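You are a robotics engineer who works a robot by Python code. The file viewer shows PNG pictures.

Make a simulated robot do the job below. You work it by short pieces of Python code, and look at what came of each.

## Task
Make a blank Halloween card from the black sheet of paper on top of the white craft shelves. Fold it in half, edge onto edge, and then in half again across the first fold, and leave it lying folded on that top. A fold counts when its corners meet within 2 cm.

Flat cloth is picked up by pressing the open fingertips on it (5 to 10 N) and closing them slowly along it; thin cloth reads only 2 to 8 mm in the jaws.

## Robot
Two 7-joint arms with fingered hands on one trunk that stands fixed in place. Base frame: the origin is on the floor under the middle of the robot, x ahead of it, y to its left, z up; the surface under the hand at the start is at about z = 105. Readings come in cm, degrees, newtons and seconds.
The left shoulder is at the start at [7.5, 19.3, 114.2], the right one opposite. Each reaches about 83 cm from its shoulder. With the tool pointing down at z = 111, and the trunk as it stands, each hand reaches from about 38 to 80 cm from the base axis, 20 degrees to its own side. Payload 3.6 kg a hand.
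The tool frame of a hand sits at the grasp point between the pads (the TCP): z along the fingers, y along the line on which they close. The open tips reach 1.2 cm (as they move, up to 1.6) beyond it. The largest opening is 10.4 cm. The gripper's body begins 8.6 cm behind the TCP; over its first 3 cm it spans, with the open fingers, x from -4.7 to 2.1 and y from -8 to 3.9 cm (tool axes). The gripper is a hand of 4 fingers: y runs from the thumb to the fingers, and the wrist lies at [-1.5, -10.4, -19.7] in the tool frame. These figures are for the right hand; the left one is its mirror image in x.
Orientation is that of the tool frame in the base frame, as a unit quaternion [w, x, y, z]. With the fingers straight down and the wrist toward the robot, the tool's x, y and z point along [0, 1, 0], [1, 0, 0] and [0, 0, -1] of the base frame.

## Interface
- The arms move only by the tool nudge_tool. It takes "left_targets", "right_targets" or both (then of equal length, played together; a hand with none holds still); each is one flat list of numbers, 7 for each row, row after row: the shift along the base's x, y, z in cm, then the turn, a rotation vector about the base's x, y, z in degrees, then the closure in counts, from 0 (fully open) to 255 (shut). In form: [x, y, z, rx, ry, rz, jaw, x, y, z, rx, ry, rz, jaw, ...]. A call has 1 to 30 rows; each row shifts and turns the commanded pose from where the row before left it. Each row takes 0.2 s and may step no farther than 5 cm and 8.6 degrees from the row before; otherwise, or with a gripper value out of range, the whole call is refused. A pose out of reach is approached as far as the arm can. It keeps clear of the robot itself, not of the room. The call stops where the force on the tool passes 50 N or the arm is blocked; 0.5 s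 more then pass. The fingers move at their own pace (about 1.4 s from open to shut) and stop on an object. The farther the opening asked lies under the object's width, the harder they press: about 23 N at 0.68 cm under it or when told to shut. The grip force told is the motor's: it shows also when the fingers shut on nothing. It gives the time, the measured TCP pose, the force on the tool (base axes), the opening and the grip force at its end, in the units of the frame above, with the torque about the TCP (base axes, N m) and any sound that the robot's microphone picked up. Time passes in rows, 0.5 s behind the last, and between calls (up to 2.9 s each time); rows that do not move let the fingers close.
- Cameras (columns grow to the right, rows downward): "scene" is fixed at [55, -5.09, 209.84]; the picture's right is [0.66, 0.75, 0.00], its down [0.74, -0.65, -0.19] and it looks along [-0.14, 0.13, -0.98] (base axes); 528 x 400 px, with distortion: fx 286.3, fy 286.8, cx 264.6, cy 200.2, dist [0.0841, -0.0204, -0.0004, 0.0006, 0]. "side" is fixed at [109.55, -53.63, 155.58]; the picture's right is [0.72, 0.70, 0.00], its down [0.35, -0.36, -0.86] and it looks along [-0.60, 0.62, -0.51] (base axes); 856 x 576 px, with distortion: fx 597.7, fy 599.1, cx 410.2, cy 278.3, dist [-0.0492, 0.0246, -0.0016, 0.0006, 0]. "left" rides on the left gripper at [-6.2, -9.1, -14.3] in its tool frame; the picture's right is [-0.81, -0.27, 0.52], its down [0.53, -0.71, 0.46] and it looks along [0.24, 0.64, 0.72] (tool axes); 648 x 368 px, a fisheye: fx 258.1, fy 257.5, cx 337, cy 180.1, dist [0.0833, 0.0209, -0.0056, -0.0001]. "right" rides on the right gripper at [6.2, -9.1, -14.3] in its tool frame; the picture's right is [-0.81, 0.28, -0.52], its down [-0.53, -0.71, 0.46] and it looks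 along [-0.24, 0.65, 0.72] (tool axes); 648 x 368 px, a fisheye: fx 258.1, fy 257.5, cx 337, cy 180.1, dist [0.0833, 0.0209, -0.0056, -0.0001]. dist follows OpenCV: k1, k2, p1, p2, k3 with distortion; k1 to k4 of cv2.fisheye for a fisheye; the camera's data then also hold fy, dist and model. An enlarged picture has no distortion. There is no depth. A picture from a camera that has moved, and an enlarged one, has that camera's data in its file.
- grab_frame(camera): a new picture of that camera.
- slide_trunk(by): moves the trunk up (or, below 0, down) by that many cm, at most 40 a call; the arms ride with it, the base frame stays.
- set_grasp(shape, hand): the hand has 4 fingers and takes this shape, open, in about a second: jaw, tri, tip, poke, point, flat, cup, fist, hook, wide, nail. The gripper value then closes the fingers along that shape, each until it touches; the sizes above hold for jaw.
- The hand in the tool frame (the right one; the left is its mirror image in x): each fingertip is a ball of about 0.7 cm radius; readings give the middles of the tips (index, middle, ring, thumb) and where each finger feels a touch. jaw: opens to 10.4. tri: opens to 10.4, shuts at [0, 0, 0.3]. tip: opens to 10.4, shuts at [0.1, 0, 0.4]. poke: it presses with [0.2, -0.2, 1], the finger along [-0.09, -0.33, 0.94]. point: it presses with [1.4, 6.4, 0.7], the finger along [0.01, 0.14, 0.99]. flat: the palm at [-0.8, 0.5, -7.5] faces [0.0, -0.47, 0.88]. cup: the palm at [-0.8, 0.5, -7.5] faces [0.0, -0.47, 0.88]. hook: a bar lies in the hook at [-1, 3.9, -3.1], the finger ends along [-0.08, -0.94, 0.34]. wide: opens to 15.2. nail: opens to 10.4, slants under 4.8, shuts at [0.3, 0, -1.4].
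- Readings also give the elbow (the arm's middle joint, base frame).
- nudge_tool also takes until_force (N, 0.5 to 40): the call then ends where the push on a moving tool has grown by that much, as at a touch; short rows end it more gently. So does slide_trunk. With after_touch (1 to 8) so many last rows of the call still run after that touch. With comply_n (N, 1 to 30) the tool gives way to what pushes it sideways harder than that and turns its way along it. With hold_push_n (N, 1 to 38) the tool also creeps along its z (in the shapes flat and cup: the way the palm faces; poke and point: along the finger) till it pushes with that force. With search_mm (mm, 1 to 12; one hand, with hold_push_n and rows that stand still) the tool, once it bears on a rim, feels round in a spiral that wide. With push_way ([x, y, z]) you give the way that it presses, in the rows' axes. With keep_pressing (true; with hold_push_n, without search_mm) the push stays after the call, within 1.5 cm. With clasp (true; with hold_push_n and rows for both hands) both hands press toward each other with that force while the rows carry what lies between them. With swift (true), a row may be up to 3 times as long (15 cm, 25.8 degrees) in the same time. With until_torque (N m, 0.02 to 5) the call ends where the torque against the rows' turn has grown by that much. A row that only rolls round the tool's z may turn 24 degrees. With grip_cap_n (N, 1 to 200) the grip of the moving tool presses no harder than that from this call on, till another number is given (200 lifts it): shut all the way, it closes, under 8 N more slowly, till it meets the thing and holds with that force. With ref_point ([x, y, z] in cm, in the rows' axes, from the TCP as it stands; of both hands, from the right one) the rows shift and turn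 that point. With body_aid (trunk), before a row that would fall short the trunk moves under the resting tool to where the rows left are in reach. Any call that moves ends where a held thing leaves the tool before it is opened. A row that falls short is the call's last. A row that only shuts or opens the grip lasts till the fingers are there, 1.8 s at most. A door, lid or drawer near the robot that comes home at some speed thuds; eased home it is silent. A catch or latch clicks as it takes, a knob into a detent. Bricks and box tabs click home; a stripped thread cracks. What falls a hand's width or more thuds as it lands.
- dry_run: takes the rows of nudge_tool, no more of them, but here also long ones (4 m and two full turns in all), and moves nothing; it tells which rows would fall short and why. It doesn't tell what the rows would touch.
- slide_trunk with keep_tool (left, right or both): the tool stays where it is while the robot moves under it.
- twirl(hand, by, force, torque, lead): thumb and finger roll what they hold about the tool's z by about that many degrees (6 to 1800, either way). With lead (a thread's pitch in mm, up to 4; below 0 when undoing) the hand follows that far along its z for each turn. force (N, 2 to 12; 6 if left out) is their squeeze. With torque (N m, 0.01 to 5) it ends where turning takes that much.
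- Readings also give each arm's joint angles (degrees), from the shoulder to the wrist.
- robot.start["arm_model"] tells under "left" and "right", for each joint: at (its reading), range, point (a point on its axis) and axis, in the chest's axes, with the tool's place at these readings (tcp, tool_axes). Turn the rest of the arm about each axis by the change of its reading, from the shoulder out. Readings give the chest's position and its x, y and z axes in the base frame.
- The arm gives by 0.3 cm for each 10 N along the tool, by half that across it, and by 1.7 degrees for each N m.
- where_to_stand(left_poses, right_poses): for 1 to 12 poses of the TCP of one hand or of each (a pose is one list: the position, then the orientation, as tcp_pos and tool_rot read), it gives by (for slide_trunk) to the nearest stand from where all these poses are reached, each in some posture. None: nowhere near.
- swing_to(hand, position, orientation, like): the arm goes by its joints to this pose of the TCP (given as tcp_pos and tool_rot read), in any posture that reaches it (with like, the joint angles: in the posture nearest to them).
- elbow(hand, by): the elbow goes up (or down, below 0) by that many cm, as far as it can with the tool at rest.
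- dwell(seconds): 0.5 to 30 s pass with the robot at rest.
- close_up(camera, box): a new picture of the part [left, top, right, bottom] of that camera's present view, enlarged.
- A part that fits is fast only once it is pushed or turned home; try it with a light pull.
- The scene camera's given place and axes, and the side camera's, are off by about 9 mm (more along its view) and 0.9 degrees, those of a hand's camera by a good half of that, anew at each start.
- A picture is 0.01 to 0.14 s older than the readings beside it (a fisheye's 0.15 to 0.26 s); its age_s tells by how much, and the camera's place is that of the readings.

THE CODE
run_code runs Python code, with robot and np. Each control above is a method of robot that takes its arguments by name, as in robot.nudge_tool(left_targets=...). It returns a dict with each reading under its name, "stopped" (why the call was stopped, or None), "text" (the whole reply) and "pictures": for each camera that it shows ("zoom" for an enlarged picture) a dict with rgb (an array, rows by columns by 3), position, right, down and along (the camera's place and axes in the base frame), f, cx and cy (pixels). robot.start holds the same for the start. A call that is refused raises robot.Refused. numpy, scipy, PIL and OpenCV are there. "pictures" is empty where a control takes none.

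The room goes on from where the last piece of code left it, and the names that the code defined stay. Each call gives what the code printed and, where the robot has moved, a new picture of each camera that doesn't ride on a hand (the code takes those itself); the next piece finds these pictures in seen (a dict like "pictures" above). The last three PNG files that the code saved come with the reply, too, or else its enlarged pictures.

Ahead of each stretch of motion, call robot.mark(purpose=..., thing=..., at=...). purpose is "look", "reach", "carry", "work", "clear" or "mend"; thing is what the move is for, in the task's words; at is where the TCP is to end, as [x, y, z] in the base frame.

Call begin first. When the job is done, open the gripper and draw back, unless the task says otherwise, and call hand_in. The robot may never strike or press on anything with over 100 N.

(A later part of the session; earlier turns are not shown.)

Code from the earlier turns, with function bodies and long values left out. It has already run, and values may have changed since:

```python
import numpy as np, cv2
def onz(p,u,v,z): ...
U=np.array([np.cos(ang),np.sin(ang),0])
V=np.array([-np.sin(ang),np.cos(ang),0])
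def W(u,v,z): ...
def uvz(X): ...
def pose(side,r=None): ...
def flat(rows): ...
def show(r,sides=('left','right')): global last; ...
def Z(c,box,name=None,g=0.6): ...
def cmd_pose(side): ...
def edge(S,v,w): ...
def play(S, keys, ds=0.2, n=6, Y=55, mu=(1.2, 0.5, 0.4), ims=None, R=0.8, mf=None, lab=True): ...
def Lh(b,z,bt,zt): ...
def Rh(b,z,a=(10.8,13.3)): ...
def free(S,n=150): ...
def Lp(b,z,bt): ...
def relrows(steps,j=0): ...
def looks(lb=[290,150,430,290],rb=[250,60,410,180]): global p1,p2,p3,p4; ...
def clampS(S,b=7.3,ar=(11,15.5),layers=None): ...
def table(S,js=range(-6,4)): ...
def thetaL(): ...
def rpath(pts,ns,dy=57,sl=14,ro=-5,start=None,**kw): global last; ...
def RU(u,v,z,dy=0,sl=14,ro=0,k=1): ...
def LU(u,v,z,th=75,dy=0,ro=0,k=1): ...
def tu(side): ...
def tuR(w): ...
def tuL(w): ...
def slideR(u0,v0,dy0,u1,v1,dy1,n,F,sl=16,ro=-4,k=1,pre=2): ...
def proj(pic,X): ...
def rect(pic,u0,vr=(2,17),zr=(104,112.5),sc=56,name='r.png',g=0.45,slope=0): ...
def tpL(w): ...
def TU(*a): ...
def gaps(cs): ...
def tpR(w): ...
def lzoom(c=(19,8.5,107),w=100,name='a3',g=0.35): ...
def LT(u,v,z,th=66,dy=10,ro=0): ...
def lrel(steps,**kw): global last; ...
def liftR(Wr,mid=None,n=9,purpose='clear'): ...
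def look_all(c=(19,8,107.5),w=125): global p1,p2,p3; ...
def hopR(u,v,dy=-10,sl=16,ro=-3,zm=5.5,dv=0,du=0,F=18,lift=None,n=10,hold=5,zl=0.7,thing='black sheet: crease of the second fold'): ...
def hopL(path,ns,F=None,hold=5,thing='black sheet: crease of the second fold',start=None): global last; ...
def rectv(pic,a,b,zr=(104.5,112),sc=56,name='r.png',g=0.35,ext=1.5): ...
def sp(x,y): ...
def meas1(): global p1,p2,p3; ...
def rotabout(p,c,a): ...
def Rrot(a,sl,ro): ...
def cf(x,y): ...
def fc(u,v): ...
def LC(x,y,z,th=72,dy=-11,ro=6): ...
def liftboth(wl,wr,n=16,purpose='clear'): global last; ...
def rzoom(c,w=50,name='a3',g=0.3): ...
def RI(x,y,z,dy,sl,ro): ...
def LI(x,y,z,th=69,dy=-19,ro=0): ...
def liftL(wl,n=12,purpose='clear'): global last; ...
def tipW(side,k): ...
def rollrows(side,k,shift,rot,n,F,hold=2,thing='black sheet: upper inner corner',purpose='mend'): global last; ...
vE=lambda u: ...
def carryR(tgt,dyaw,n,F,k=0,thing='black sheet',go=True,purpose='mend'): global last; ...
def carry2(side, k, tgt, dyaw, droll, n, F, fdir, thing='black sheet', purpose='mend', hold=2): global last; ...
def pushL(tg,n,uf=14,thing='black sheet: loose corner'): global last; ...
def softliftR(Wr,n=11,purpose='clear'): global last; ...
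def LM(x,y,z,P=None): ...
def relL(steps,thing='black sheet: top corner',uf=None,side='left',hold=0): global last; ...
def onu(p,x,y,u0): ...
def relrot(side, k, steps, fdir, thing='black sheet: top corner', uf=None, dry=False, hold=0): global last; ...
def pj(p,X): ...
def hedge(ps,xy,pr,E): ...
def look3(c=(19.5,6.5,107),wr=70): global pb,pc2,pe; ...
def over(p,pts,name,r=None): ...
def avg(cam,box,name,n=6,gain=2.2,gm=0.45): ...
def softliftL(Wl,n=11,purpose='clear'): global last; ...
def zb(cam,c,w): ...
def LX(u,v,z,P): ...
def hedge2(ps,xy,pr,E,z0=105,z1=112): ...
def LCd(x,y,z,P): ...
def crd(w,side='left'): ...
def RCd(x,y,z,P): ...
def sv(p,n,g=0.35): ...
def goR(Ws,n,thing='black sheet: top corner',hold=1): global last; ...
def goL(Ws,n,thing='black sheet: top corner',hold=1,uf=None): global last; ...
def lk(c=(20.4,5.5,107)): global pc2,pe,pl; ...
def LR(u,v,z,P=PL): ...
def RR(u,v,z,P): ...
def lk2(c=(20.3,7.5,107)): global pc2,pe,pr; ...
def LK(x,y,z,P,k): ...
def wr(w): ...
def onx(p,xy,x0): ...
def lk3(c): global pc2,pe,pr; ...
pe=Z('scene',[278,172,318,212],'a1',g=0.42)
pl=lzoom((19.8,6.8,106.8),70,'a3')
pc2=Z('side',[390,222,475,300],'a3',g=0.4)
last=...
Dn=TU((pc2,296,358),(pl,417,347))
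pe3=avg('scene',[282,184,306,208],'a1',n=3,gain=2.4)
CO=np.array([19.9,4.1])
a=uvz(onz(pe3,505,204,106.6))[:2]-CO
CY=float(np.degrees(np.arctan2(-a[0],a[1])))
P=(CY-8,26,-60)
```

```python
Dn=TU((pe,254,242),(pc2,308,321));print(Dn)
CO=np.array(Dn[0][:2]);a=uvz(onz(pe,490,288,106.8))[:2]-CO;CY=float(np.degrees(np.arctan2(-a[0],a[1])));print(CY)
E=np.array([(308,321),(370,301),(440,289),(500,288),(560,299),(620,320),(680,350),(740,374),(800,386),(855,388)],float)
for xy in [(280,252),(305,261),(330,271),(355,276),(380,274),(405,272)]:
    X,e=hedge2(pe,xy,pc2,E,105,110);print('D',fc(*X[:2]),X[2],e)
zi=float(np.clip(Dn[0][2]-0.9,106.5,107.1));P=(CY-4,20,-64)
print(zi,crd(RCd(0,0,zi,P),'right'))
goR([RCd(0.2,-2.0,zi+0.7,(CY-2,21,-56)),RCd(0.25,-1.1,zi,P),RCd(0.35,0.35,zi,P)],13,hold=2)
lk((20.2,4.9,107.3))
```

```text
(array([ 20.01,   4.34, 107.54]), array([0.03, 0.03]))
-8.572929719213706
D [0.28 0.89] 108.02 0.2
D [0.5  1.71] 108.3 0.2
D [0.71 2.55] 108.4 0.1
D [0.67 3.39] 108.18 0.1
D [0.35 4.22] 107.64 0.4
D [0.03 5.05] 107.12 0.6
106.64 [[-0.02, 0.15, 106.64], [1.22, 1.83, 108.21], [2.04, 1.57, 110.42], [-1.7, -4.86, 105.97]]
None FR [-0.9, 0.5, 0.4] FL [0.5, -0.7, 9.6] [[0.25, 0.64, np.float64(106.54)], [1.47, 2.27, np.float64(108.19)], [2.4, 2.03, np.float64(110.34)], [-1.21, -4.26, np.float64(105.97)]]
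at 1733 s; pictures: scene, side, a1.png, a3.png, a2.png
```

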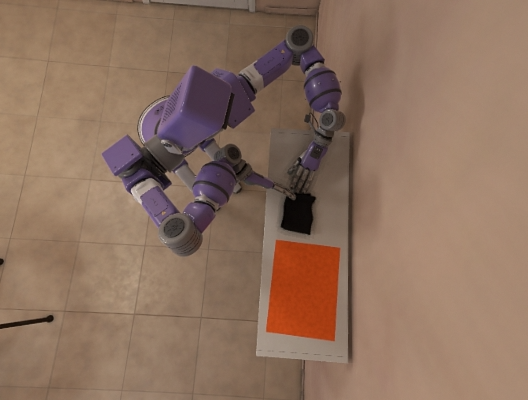

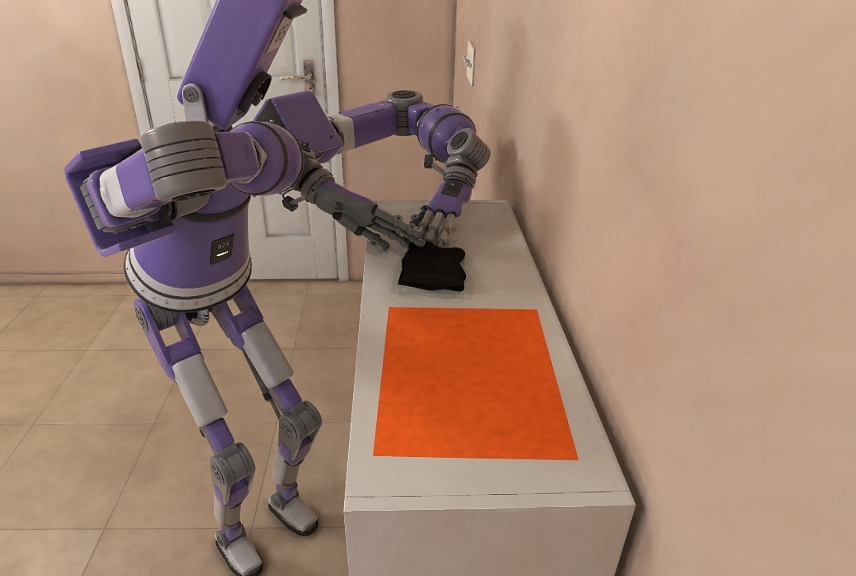

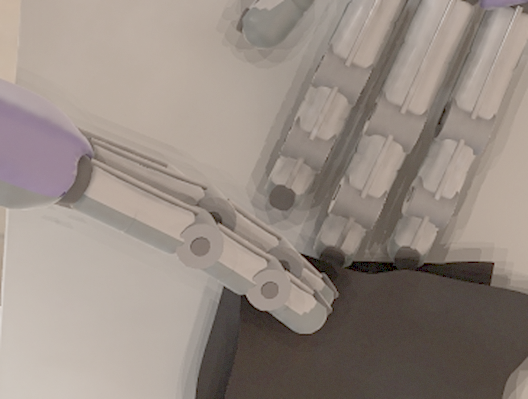

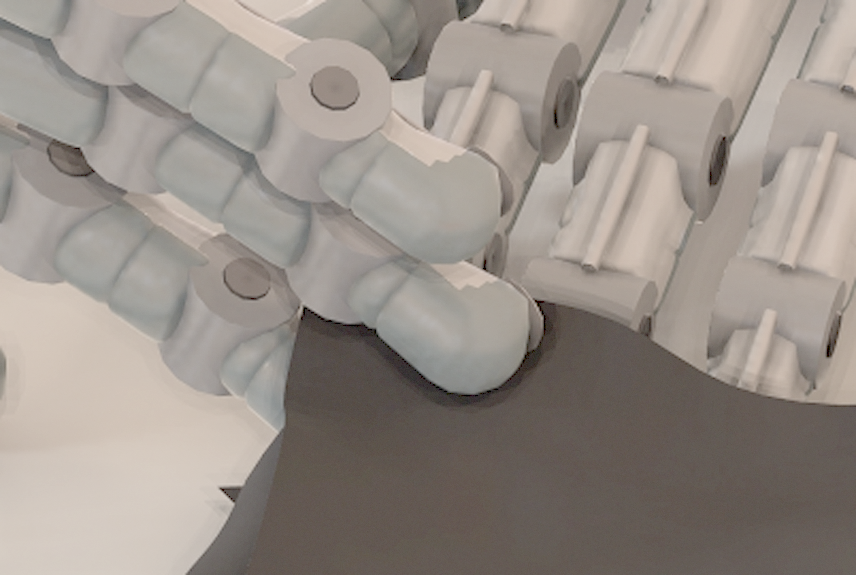

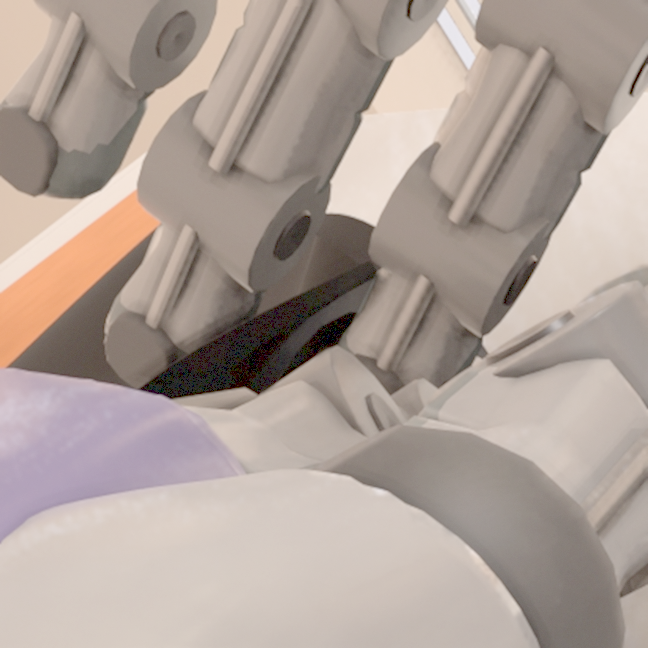

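```python
goR([RCd(0.3,0.4,107.3,P),RCd(0.9,0.5,107.75,(CY-4,20,-62)),RCd(2.0,0.65,107.5,(CY-5,20,-54)),RCd(2.1,0.65,107.1,(CY-6,17,-42))],16,hold=2)
lk((21,4.9,107.5))
```

```text
None FR [-0.1, 0.0, -0.3] FL [1.1, -0.2, 8.8] [[1.97, 0.8, np.float64(107.09)], [3.92, 2.08, np.float64(108.31)], [5.45, 1.49, np.float64(109.99)], [-0.74, -3.81, np.float64(106.69)]]
at 1737 s; pictures: scene, side, a1.png, a3.png, a2.png
```

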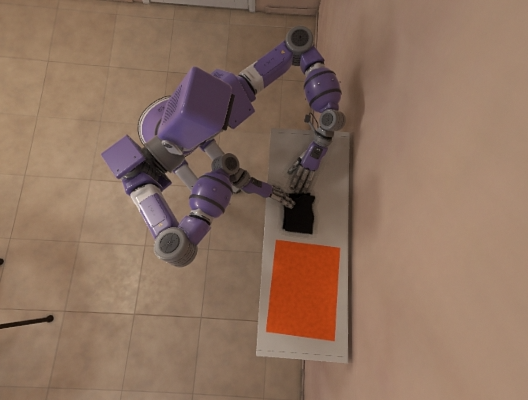

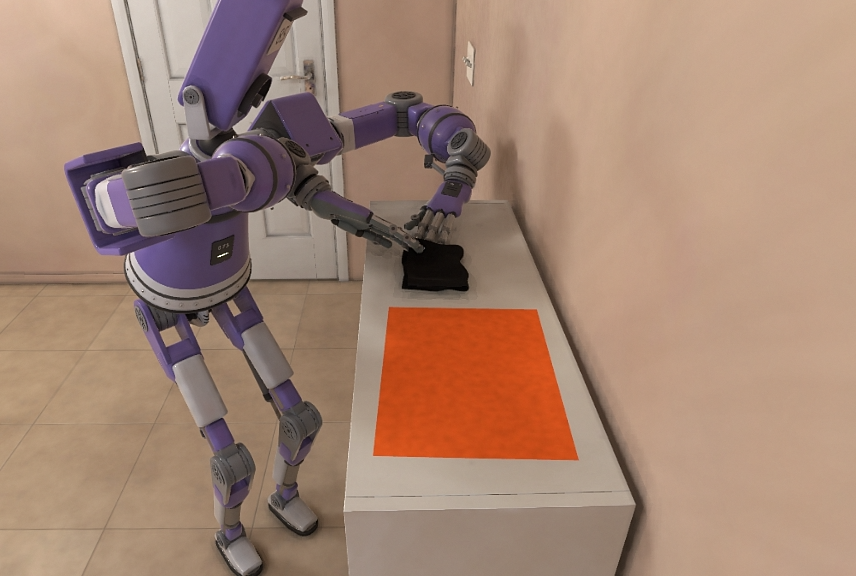

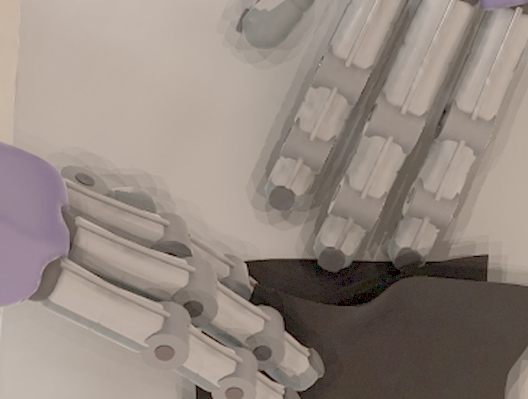

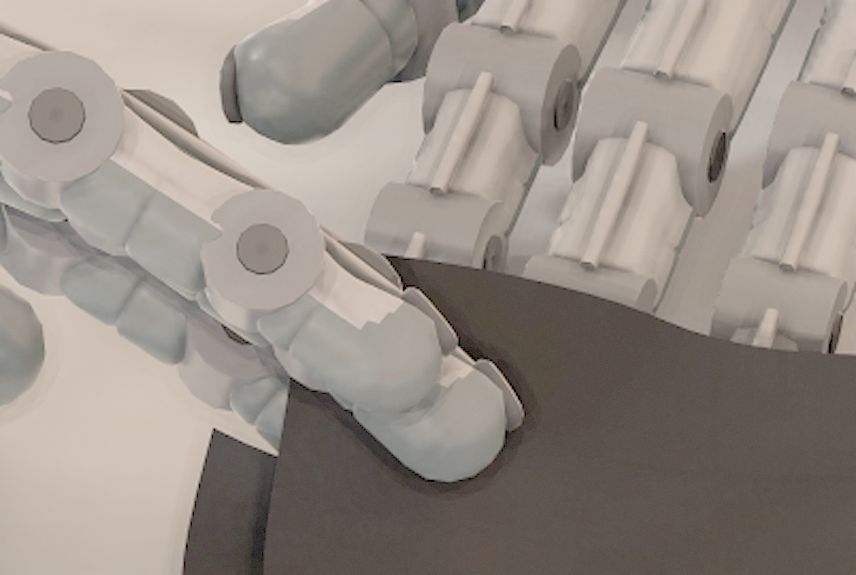

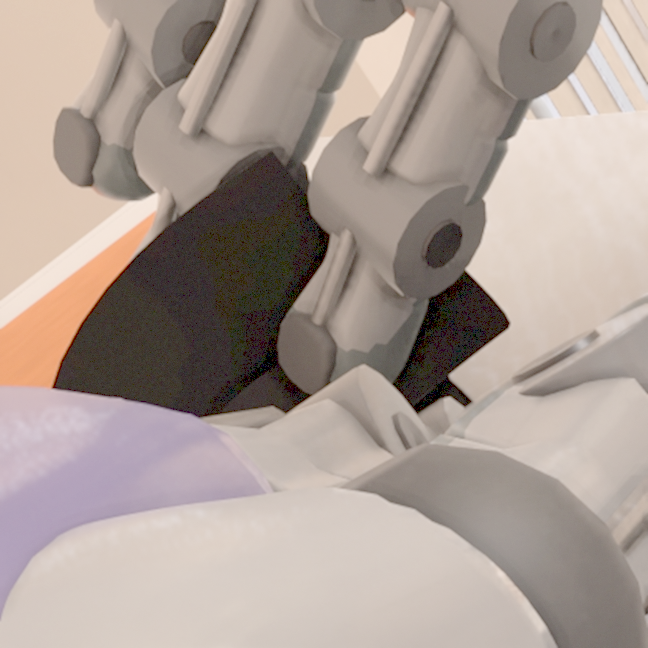

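```python
print('D',TU((pe,256,285),(pl,272,152)),'A',TU((pl,508,323),(pc2,213,429)))
m=uvz(tipW('right',0))+np.array([0,-0.15,0]);print('mandrel',m.round(2))
PL=(81,-29,-12)
dz=pose('left')[0][2]-cmd_pose('left')[0][2]
relL([(0,0,max(dz,0)+0.4,3)],thing='black sheet: lower margin')
goL([LR(18.9,7.0,106.9,(78,-24,0)),LR(18.4,6.3,108.8,(80,-27,-8)),LR(19.0,5.4,110.4)],10)
lk((21,4.9,108))
pr=rzoom((21,4.7,108),70,'a2')
```

```text
D (array([ 21.79,   4.19, 109.42]), array([0.11, 0.11])) A (array([ 20.84,   3.14, 106.55]), array([0.03, 0.03]))
mandrel [ 22.08   4.69 107.09]
None FL [0.5, -0.9, 4.2] FR [-0.6, 0.4, 0.7] [[17.65621223995926, 5.665843574402687, 106.7773150384984], [19.122284381431417, 7.3780177399539175, 105.56893095104186], [19.485225229641987, 9.72276384340109, 106.44912391344812]]
None FL [-0.1, -0.2, 0.7] FR [-0.1, 0.5, -0.4] [[-3.19, -0.68, np.float64(110.55)], [-1.5, 1.01, np.float64(110.62)], [-1.51, 3.38, np.float64(111.35)], [-8.05, -2.28, np.float64(112.09)]]
at 1740 s; pictures: scene, side, a1.png, a3.png, a2.png
```

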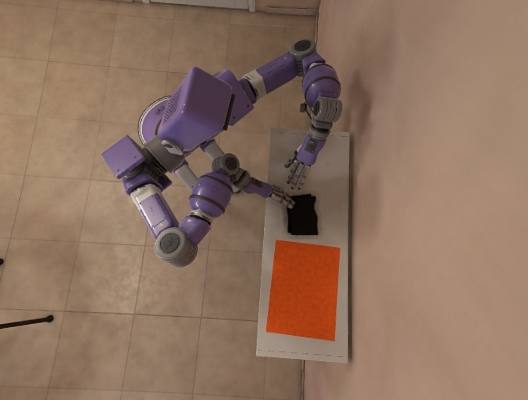

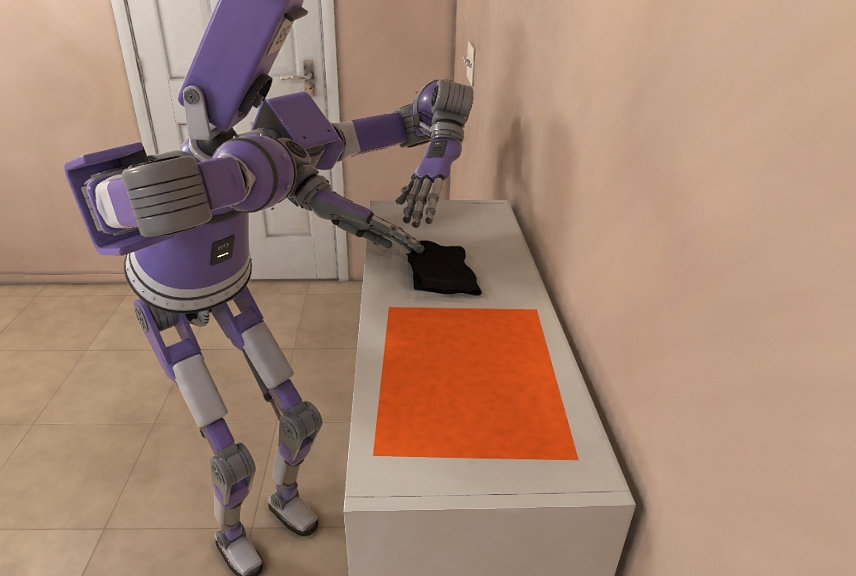

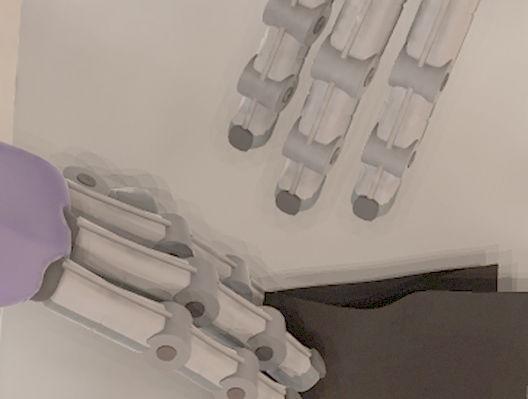

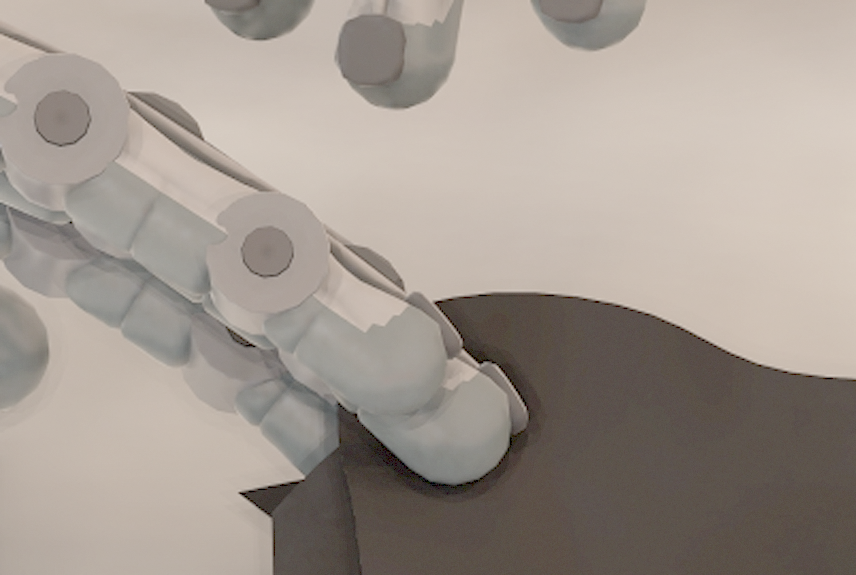

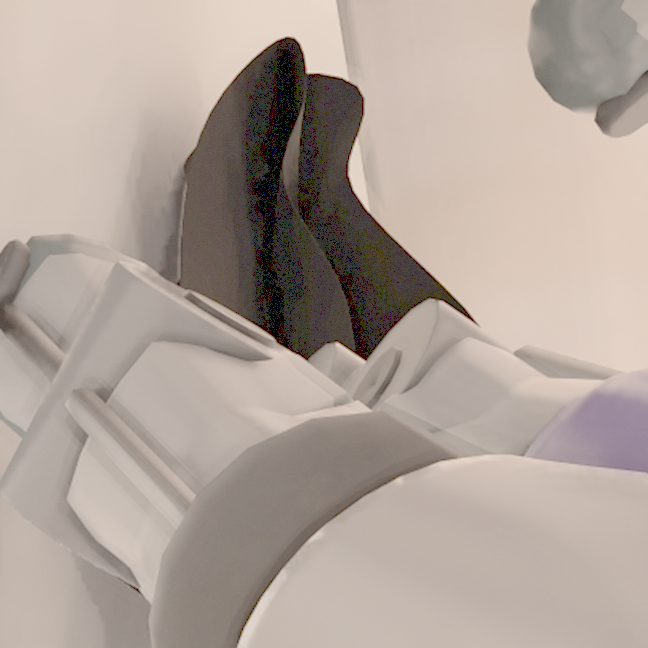

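```python
PM=(78,-20,4)
print(tuL(LR(23.0,8.7,105.8,PM)),wr(LR(23.0,8.7,105.8,PM)))
goR([RR(22.2,4.75,106.8,(-13,22,-56))],5,hold=0)
ok=goL([LR(21.5,7.8,110.0,(79,-24,-4)),LR(22.8,8.7,108.6,PM),LR(23.0,8.8,105.9,PM)],12,thing='black sheet: hold the card',hold=0)
if ok:
    r=robot.nudge_tool(left_targets=[0]*7*5,hold_push_n=10,push_way=[0,0,-1],keep_pressing=True);last={**last,**r};show(r,('left',))
lk((22,5.2,107))
```

```text
[[21.0, 7.2, 106.3], [22.8, 8.9, 105.8], [22.6, 11.2, 105.9], [16.0, 6.0, 107.7]] [  0.2  18.4 118.2]
None FR [0.0, 0.5, 0.1] FL [-0.7, -0.5, 1.0] [[1.97, 1.04, np.float64(106.7)], [3.48, 2.63, np.float64(108.14)], [4.65, 2.38, np.float64(110.17)], [-0.16, -3.87, np.float64(106.27)]]
None FL [-0.2, 0.0, 0.7] FR [-0.9, 0.0, 0.3] [[0.56, 3.0, np.float64(106.25)], [2.01, 4.88, np.float64(105.98)], [1.6, 7.33, np.float64(105.98)], [-4.23, 1.13, np.float64(107.71)]]
t 1746.0 stopped None
left tcp uvz [ 13.26  11.23 100.86] F [-0.6, 0.1, 7.8] T [-0.58, -0.49, -0.03] gap 0.0 grip 0.1 q [66.9, 84.1, -30.8, 114.5, 123.1, -58.3, -41.3] elbow [-26.85   8.41 113.13]
   tips [[21.08, 7.38, 105.69], [22.92, 9.05, 105.66], [22.85, 11.42, 105.7], [16.04, 6.24, 107.04]]
  | left_mean force: [-0.09, 0.38, 4.24]
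  | left_still pressing with: 10
  | right_mean force: [0.07, -0.17, -0.18]
  | left joints allow a turn about the tool's z of: [160.0, -180.0]
  | chest position: [5.55, -0.03, 116.27]
at 1746 s; pictures: scene, side, a1.png, a3.png, a2.png
```

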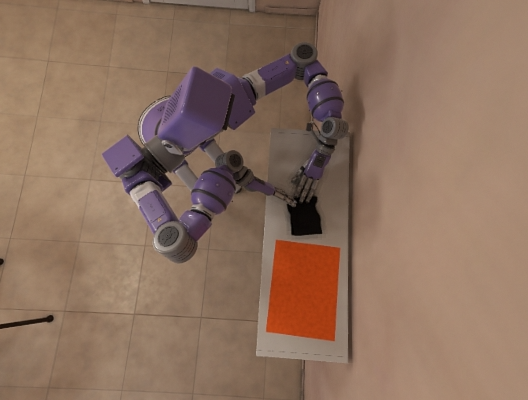

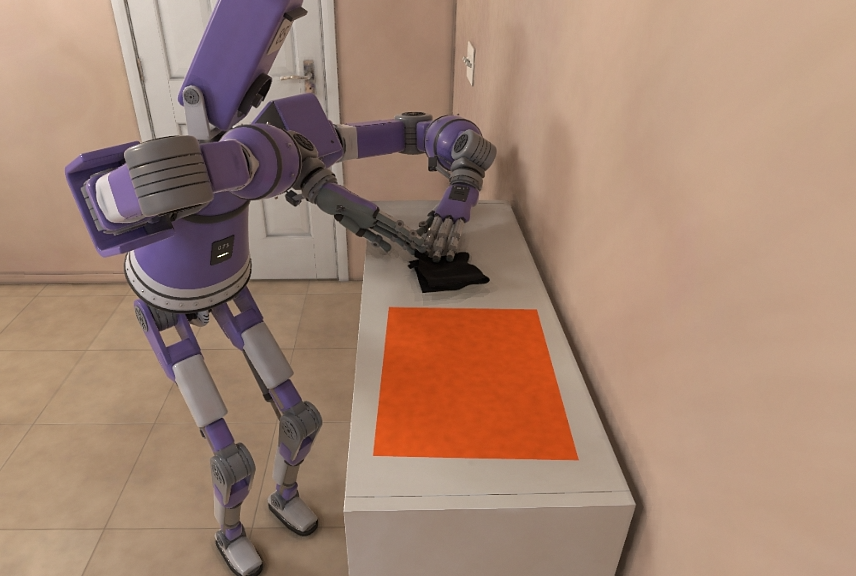

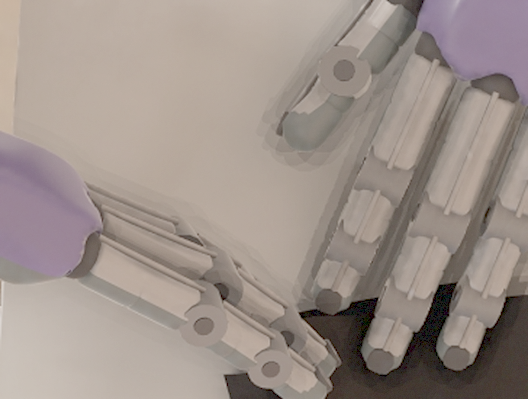

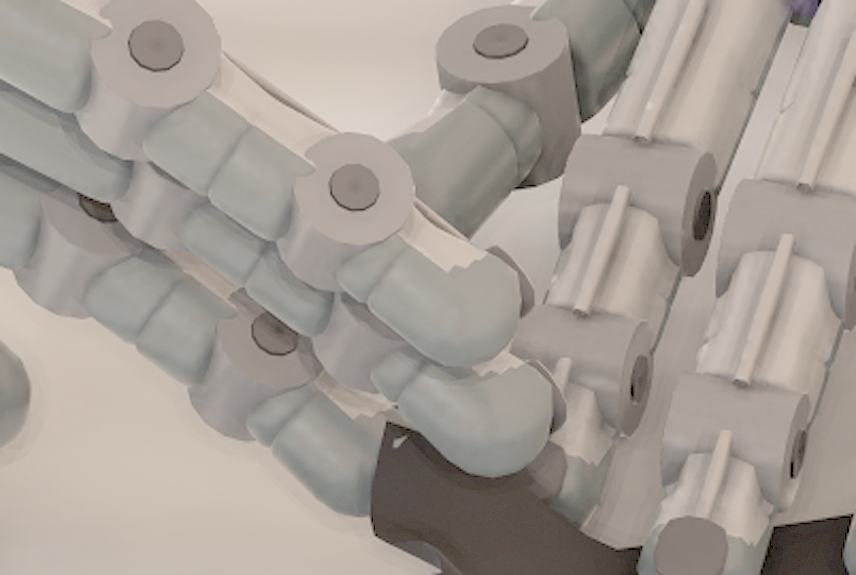

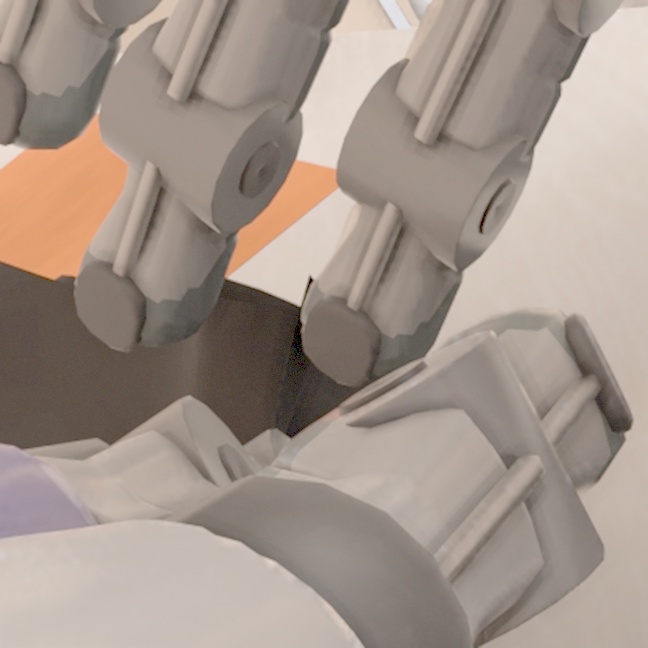

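```python
goR([RR(21.6,3.4,107.0,(-12,22,-54)),RR(22.5,1.0,109.5,(-6,22,-34)),RU(27,1.5,6.0,2,22,-10)],11,thing='black sheet',hold=0)
p,R=pose('left');ref=W(22.9,10.2,105.2)-p
n=11;w=np.sin(np.linspace(0.25,np.pi-0.25,n));w/=w.sum()
rows=[list((U*-3.0+V*-0.3)*a)+[0,0,-7*a,0] for a in w]
t=robot.dry_run(left_targets=flat(rows),ref_point=ref.tolist())['text'][:60];print(t)
robot.mark(purpose='mend',thing='black sheet: slide it back left',at=(p+U*-3.0).round(1).tolist())
r=robot.nudge_tool(left_targets=flat(rows+[[0]*7]),ref_point=ref.tolist(),hold_push_n=10,push_way=[0,0,-1],keep_pressing=True);last={**last,**r};show(r,('left',))
pe=Z('scene',[276,174,316,214],'a1',g=0.42)
pr=rzoom((20.3,5.3,106.5),70,'a2')
pc2=Z('side',[395,225,475,295],'a3',g=0.4)
```

```text
None FR [-0.6, 0.7, -0.3] FL [0.1, -0.1, 10.5] [[5.22, -3.37, np.float64(111.12)], [7.36, -1.84, np.float64(111.08)], [9.58, -2.13, np.float64(111.78)], [3.21, -8.15, np.float64(112.51)]]
every row is in reach
left fingertips at the last pose, as n
t 1752.0 stopped None
left tcp uvz [ 10.59  12.04 101.09] F [2.0, -1.3, 11.5] T [-0.84, -0.5, 0.09] gap 0.0 grip 0.1 q [67.6, 87.0, -32.2, 109.8, 132.5, -64.5, -54.3] elbow [-27.62   8.01 113.99]
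   tips [[17.85, 7.32, 106.02], [19.89, 8.8, 105.75], [19.94, 11.17, 105.82], [12.69, 6.8, 107.32]]
  | left_still pressing with: 10
  | left joints allow a turn about the tool's z of: [140.0, -220.0]
  | chest position: [5.74, -0.08, 116.03]
at 1752 s; pictures: scene, side, a1.png, a2.png, a3.png
```

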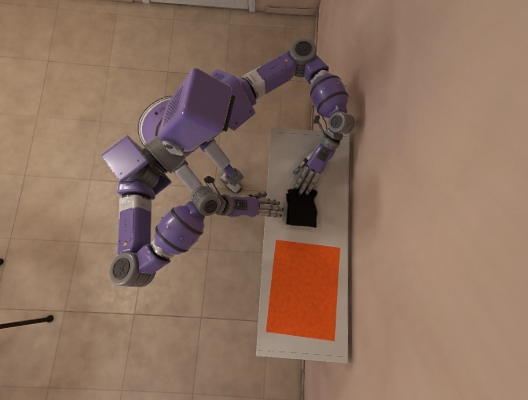

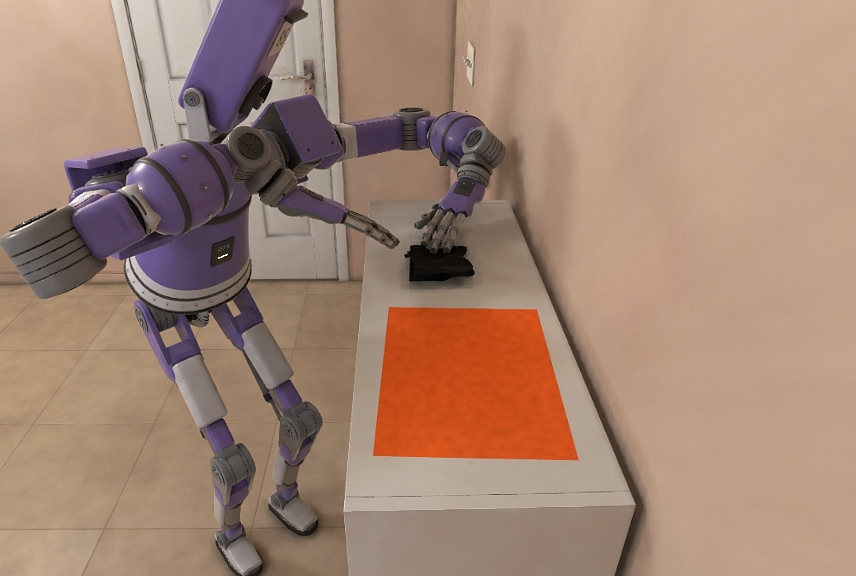

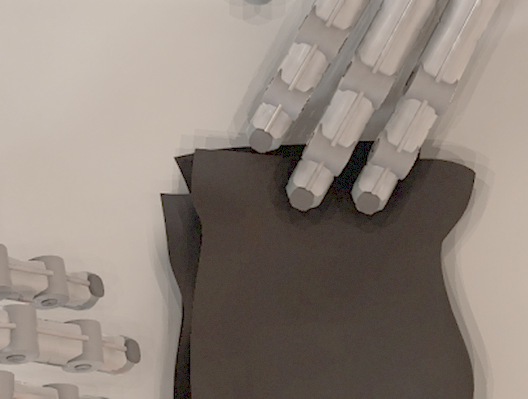

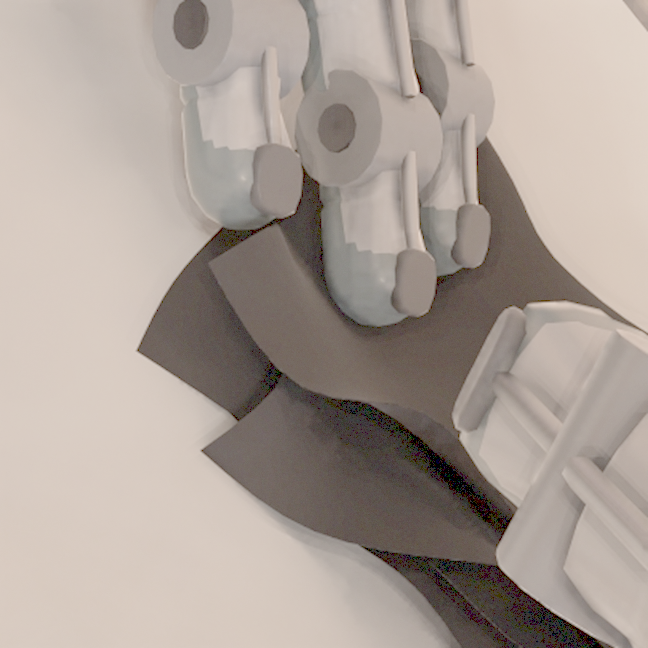

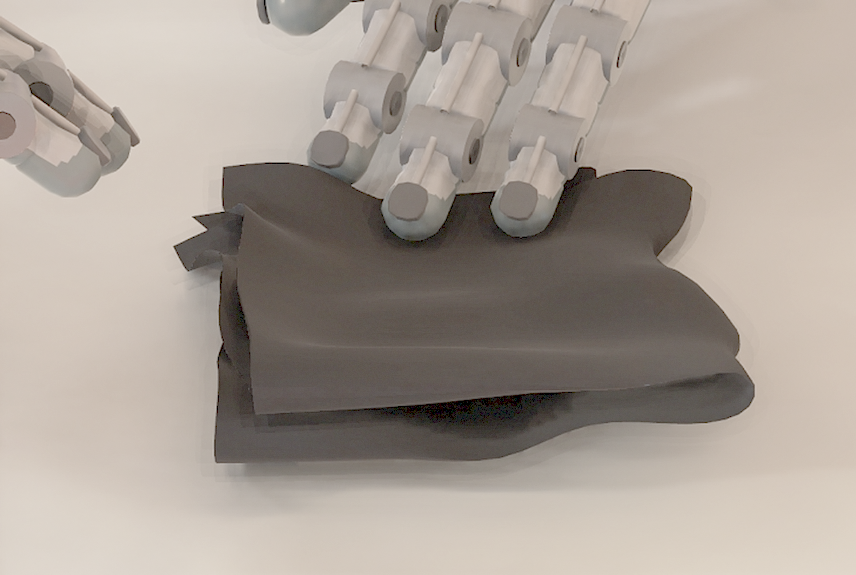

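```python
Dn=TU((pe,195,149),(pr,208,262));print('D',Dn);CO=np.array(Dn[0][:2]);CY=-2.5
E=np.array([(208,262),(245,325),(280,372),(305,390),(340,399),(380,404),(420,425),(460,462),(500,505)],float)
H=[]
for xy in [(192,185),(199,215),(202,235),(199,260),(196,285)]:
    X,e=hedge2(pe,xy,pr,E,105,109);print('D',fc(*X[:2]),X[2],e);H.append((*fc(*X[:2]),X[2]))
An=TU((pe,161,193),(pr,201,451));print('A',fc(*An[0][:2]),An[0][2])
H=np.array(H);ye=float(np.interp(2.8,H[:,0],H[:,1]));ze=float(np.interp(2.8,H[:,0],H[:,2]));print(ye,ze)
P=(CY-3,25,-58);print(crd(RCd(2.8,ye+0.6,106.1,P),'right'))
if ze>106.85:
    goR([RCd(3.2,ye-1.6,109.3,(CY,24,-42)),RCd(2.8,ye-1.0,107.3,P),RCd(2.8,ye-0.85,106.15,P),RCd(2.75,ye+0.6,106.1,P)],19,hold=2)
    lk((21,5.2,107))
```

```text
D (array([ 18.64,   4.46, 106.41]), array([0.05, 0.05]))
D [ 1.34 -0.02] 106.18 0.4
D [2.57 0.25] 106.78 0.0
D [3.34 0.39] 106.96 0.2
D [4.28 0.32] 107.06 0.3
D [5.17 0.28] 106.9 61.3
A [ 1.5  -1.09] 105.23
0.2918181818181818 106.83376623376623
[[2.79, 1.04, 106.1], [4.22, 2.8, 107.4], [5.26, 2.71, 109.52], [0.96, -3.96, 106.02]]
at 1752 s; pictures: none, as the robot has not moved
```

```python
P=(CY-3,27,-58);ye=0.35
goR([RCd(3.4,ye-1.7,109.3,(CY,25,-42)),RCd(3.05,ye-1.05,107.3,P),RCd(3.05,ye-0.9,106.03,P),RCd(3.0,ye+0.6,106.0,P)],19,hold=2)
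pe=Z('scene',[276,174,316,214],'a1',g=0.42)
pc2=Z('side',[394,226,442,262],'a3',g=0.4)
pl=lzoom((21,5.2,106.6),70,'a2')
```

```text
None FR [-1.2, -1.6, 1.7] FL [1.0, -0.5, 9.5] [[2.96, 1.08, np.float64(106.17)], [4.21, 2.96, np.float64(107.48)], [5.34, 2.93, np.float64(109.54)], [0.88, -3.82, np.float64(106.11)]]
at 1757 s; pictures: scene, side, a1.png, a3.png, a2.png
```

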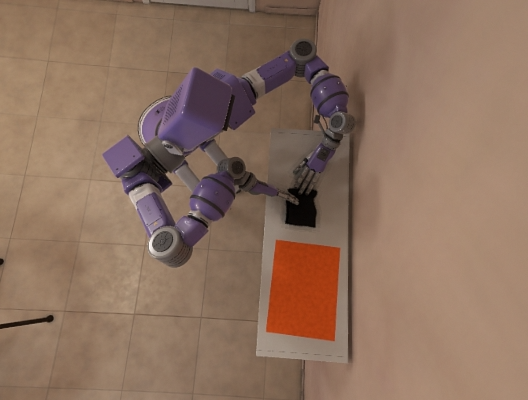

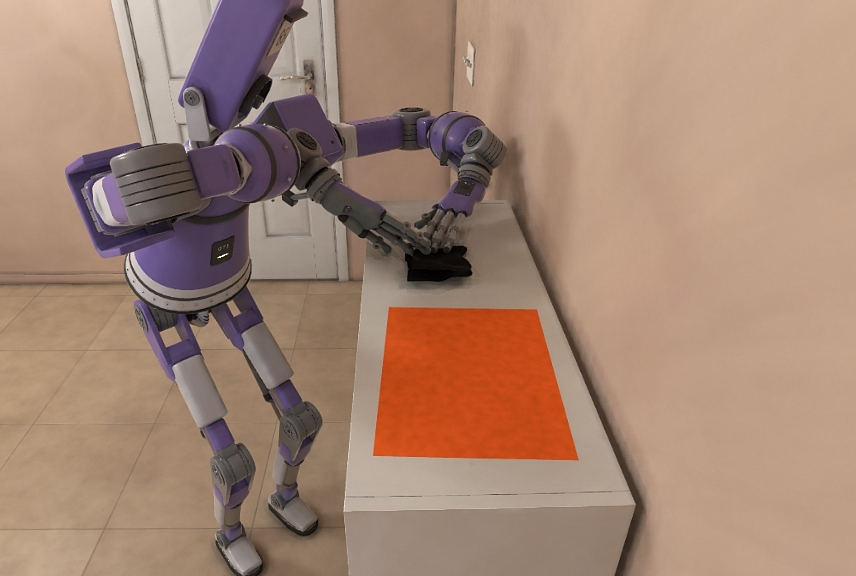

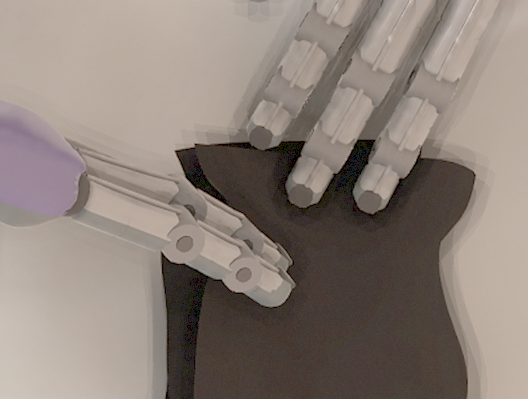

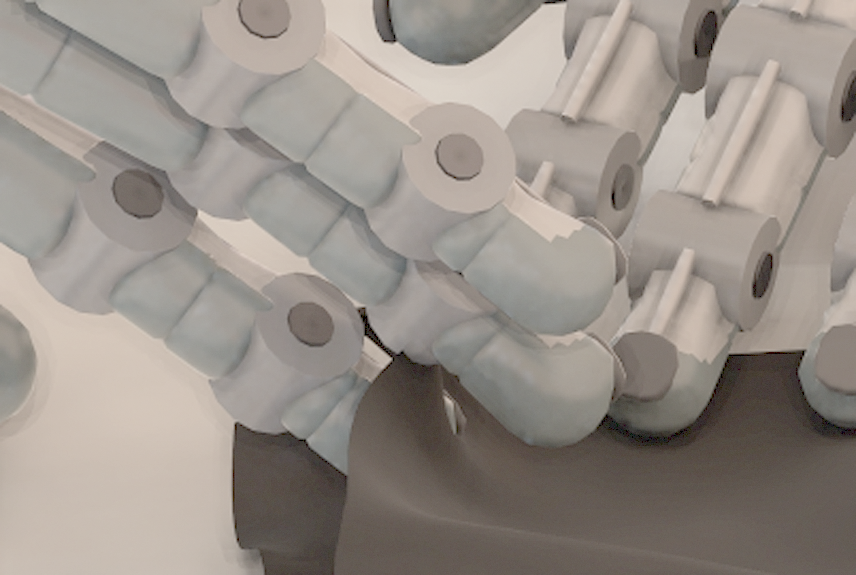

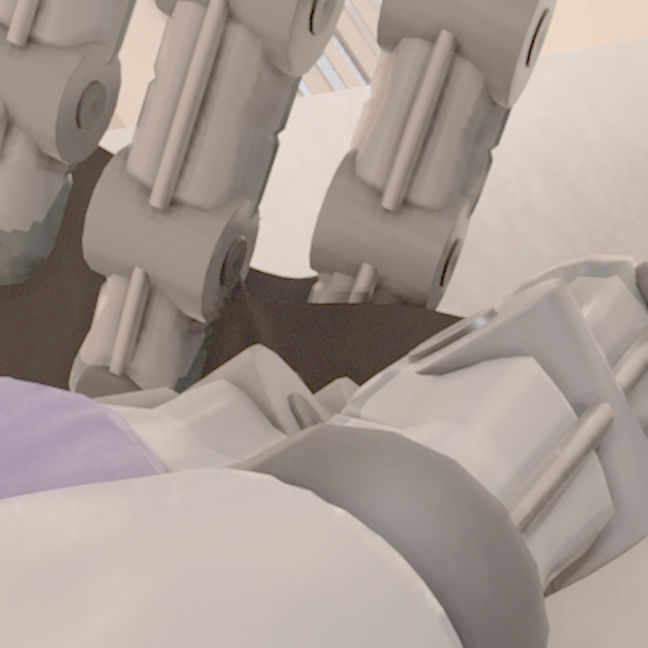

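```python
dz=pose('left')[0][2]-cmd_pose('left')[0][2]
relL([(0,0,max(dz,0)+0.4,3)],thing='black sheet: hold the card')
goL([LR(19.7,8.4,107.6,(79,-27,0)),LR(19.2,7.4,109.6,(80,-28,-6)),LR(18.9,6.0,110.6)],9,hold=0)
goR([RCd(3.0,1.0,106.5,(CY-3,22,-48)),RCd(3.0,1.1,107.05,(CY-4,17,-36))],8,hold=1)
pe=Z('scene',[276,174,316,214],'a1',g=0.42)
pc2=Z('side',[394,220,442,256],'a3',g=0.4)
pr=rzoom((20,5.3,108),70,'a2')
print(tu('right'))
```

```text
None FL [0.4, -1.1, 4.0] FR [0.5, -0.6, -0.3] [[17.536281459008777, 7.162122392529325, 106.58227606170269], [19.21516980981244, 8.681135773524037, 105.71105149025468], [19.70110859517589, 10.98501379757315, 106.12410057593708]]
None FL [0.1, -0.5, -0.9] FR [0.5, -0.1, 0.7] [[-1.86, 0.12, np.float64(110.67)], [0.16, 1.77, np.float64(110.62)], [0.32, 4.01, np.float64(111.41)], [-6.88, -0.92, np.float64(112.19)]]
None FR [-0.8, 0.0, -0.5] FL [0.9, 0.5, 0.6] [[2.93, 1.33, np.float64(107.01)], [4.85, 2.72, np.float64(108.1)], [6.55, 2.12, np.float64(109.61)], [0.07, -3.16, np.float64(106.88)]]
[[21.6, 5.7, 107.0], [23.6, 7.0, 108.1], [25.3, 6.3, 109.6], [18.6, 1.3, 106.9]]
at 1762 s; pictures: scene, side, a1.png, a3.png, a2.png
```

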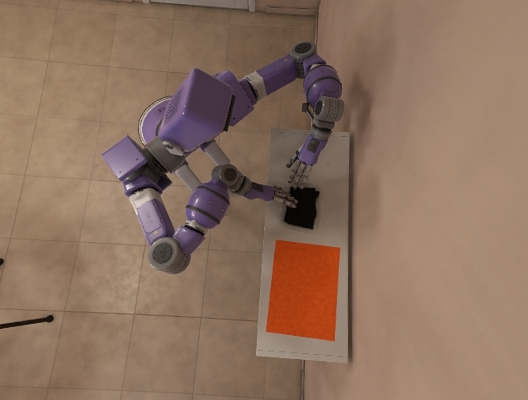

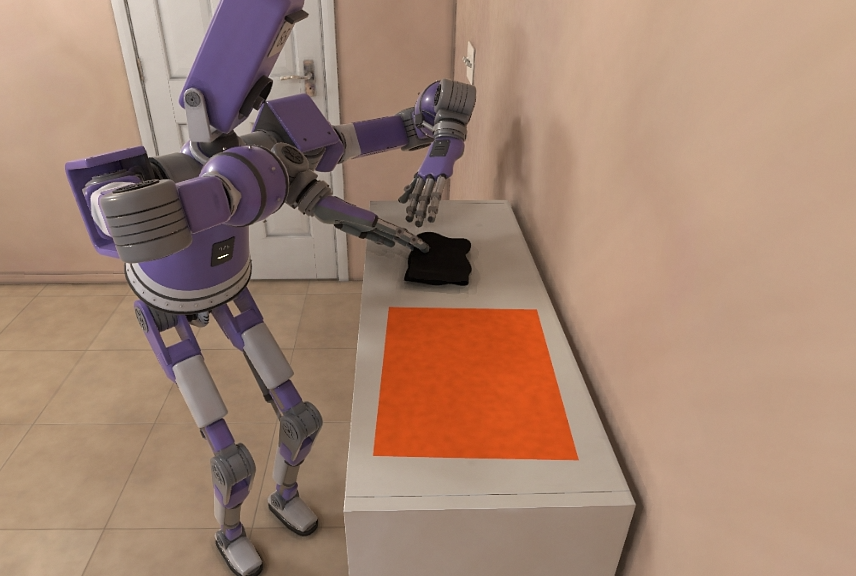

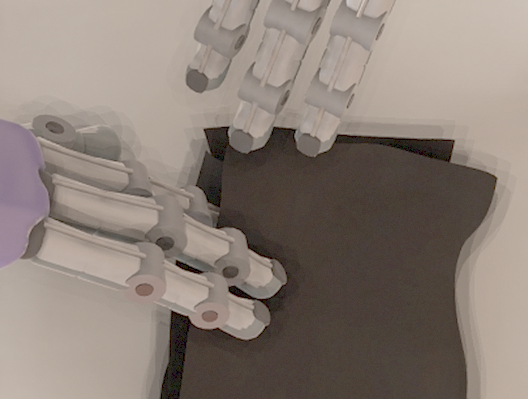

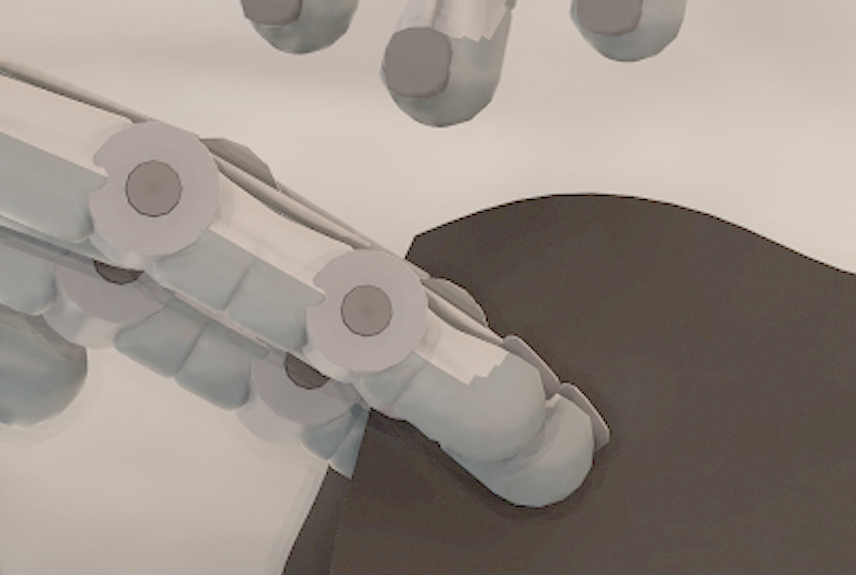

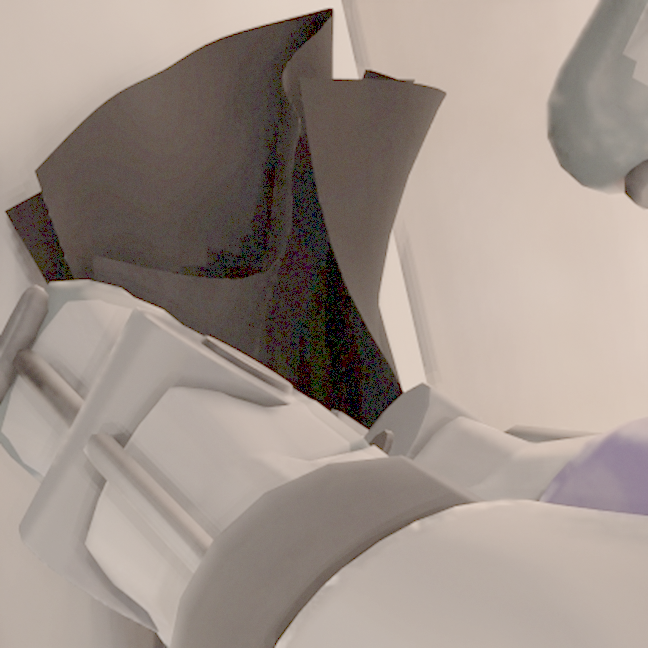

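```python
print('D',TU((pc2,414,235),(pr,300,81)))
m=uvz(tipW('right',0))+np.array([0,-0.15,0]);print('mandrel',m.round(2))
goL([LR(m[0]-1.9,m[1]+0.35,109.6),LR(m[0]-1.75,m[1]+0.3,108.5),LR(m[0]-1.55,m[1]+0.25,107.5),LR(m[0]-1.48,m[1]+0.25,106.8)],13,uf=3,hold=2)
pe=Z('scene',[272,174,320,222],'a1',g=0.42)
pc2=Z('side',[394,220,442,256],'a3',g=0.4)
pr=rzoom((20,5.5,106.8),70,'a2')
print(tu('right'))
```

```text
D (array([ 17.85,   5.77, 108.19]), array([0.2, 0.2]))
mandrel [ 21.62   5.51 107.01]
None FL [-0.3, 0.1, 2.4] FR [-0.3, 0.4, -1.7] [[-0.73, -0.02, np.float64(107.03)], [1.37, 1.57, np.float64(107.12)], [1.44, 3.88, np.float64(107.76)], [-5.76, -1.05, np.float64(108.51)]]
[[21.8, 5.5, 106.8], [23.8, 6.8, 107.8], [25.5, 6.2, 109.4], [18.8, 1.2, 106.7]]
at 1766 s; pictures: scene, side, a1.png, a3.png, a2.png
```

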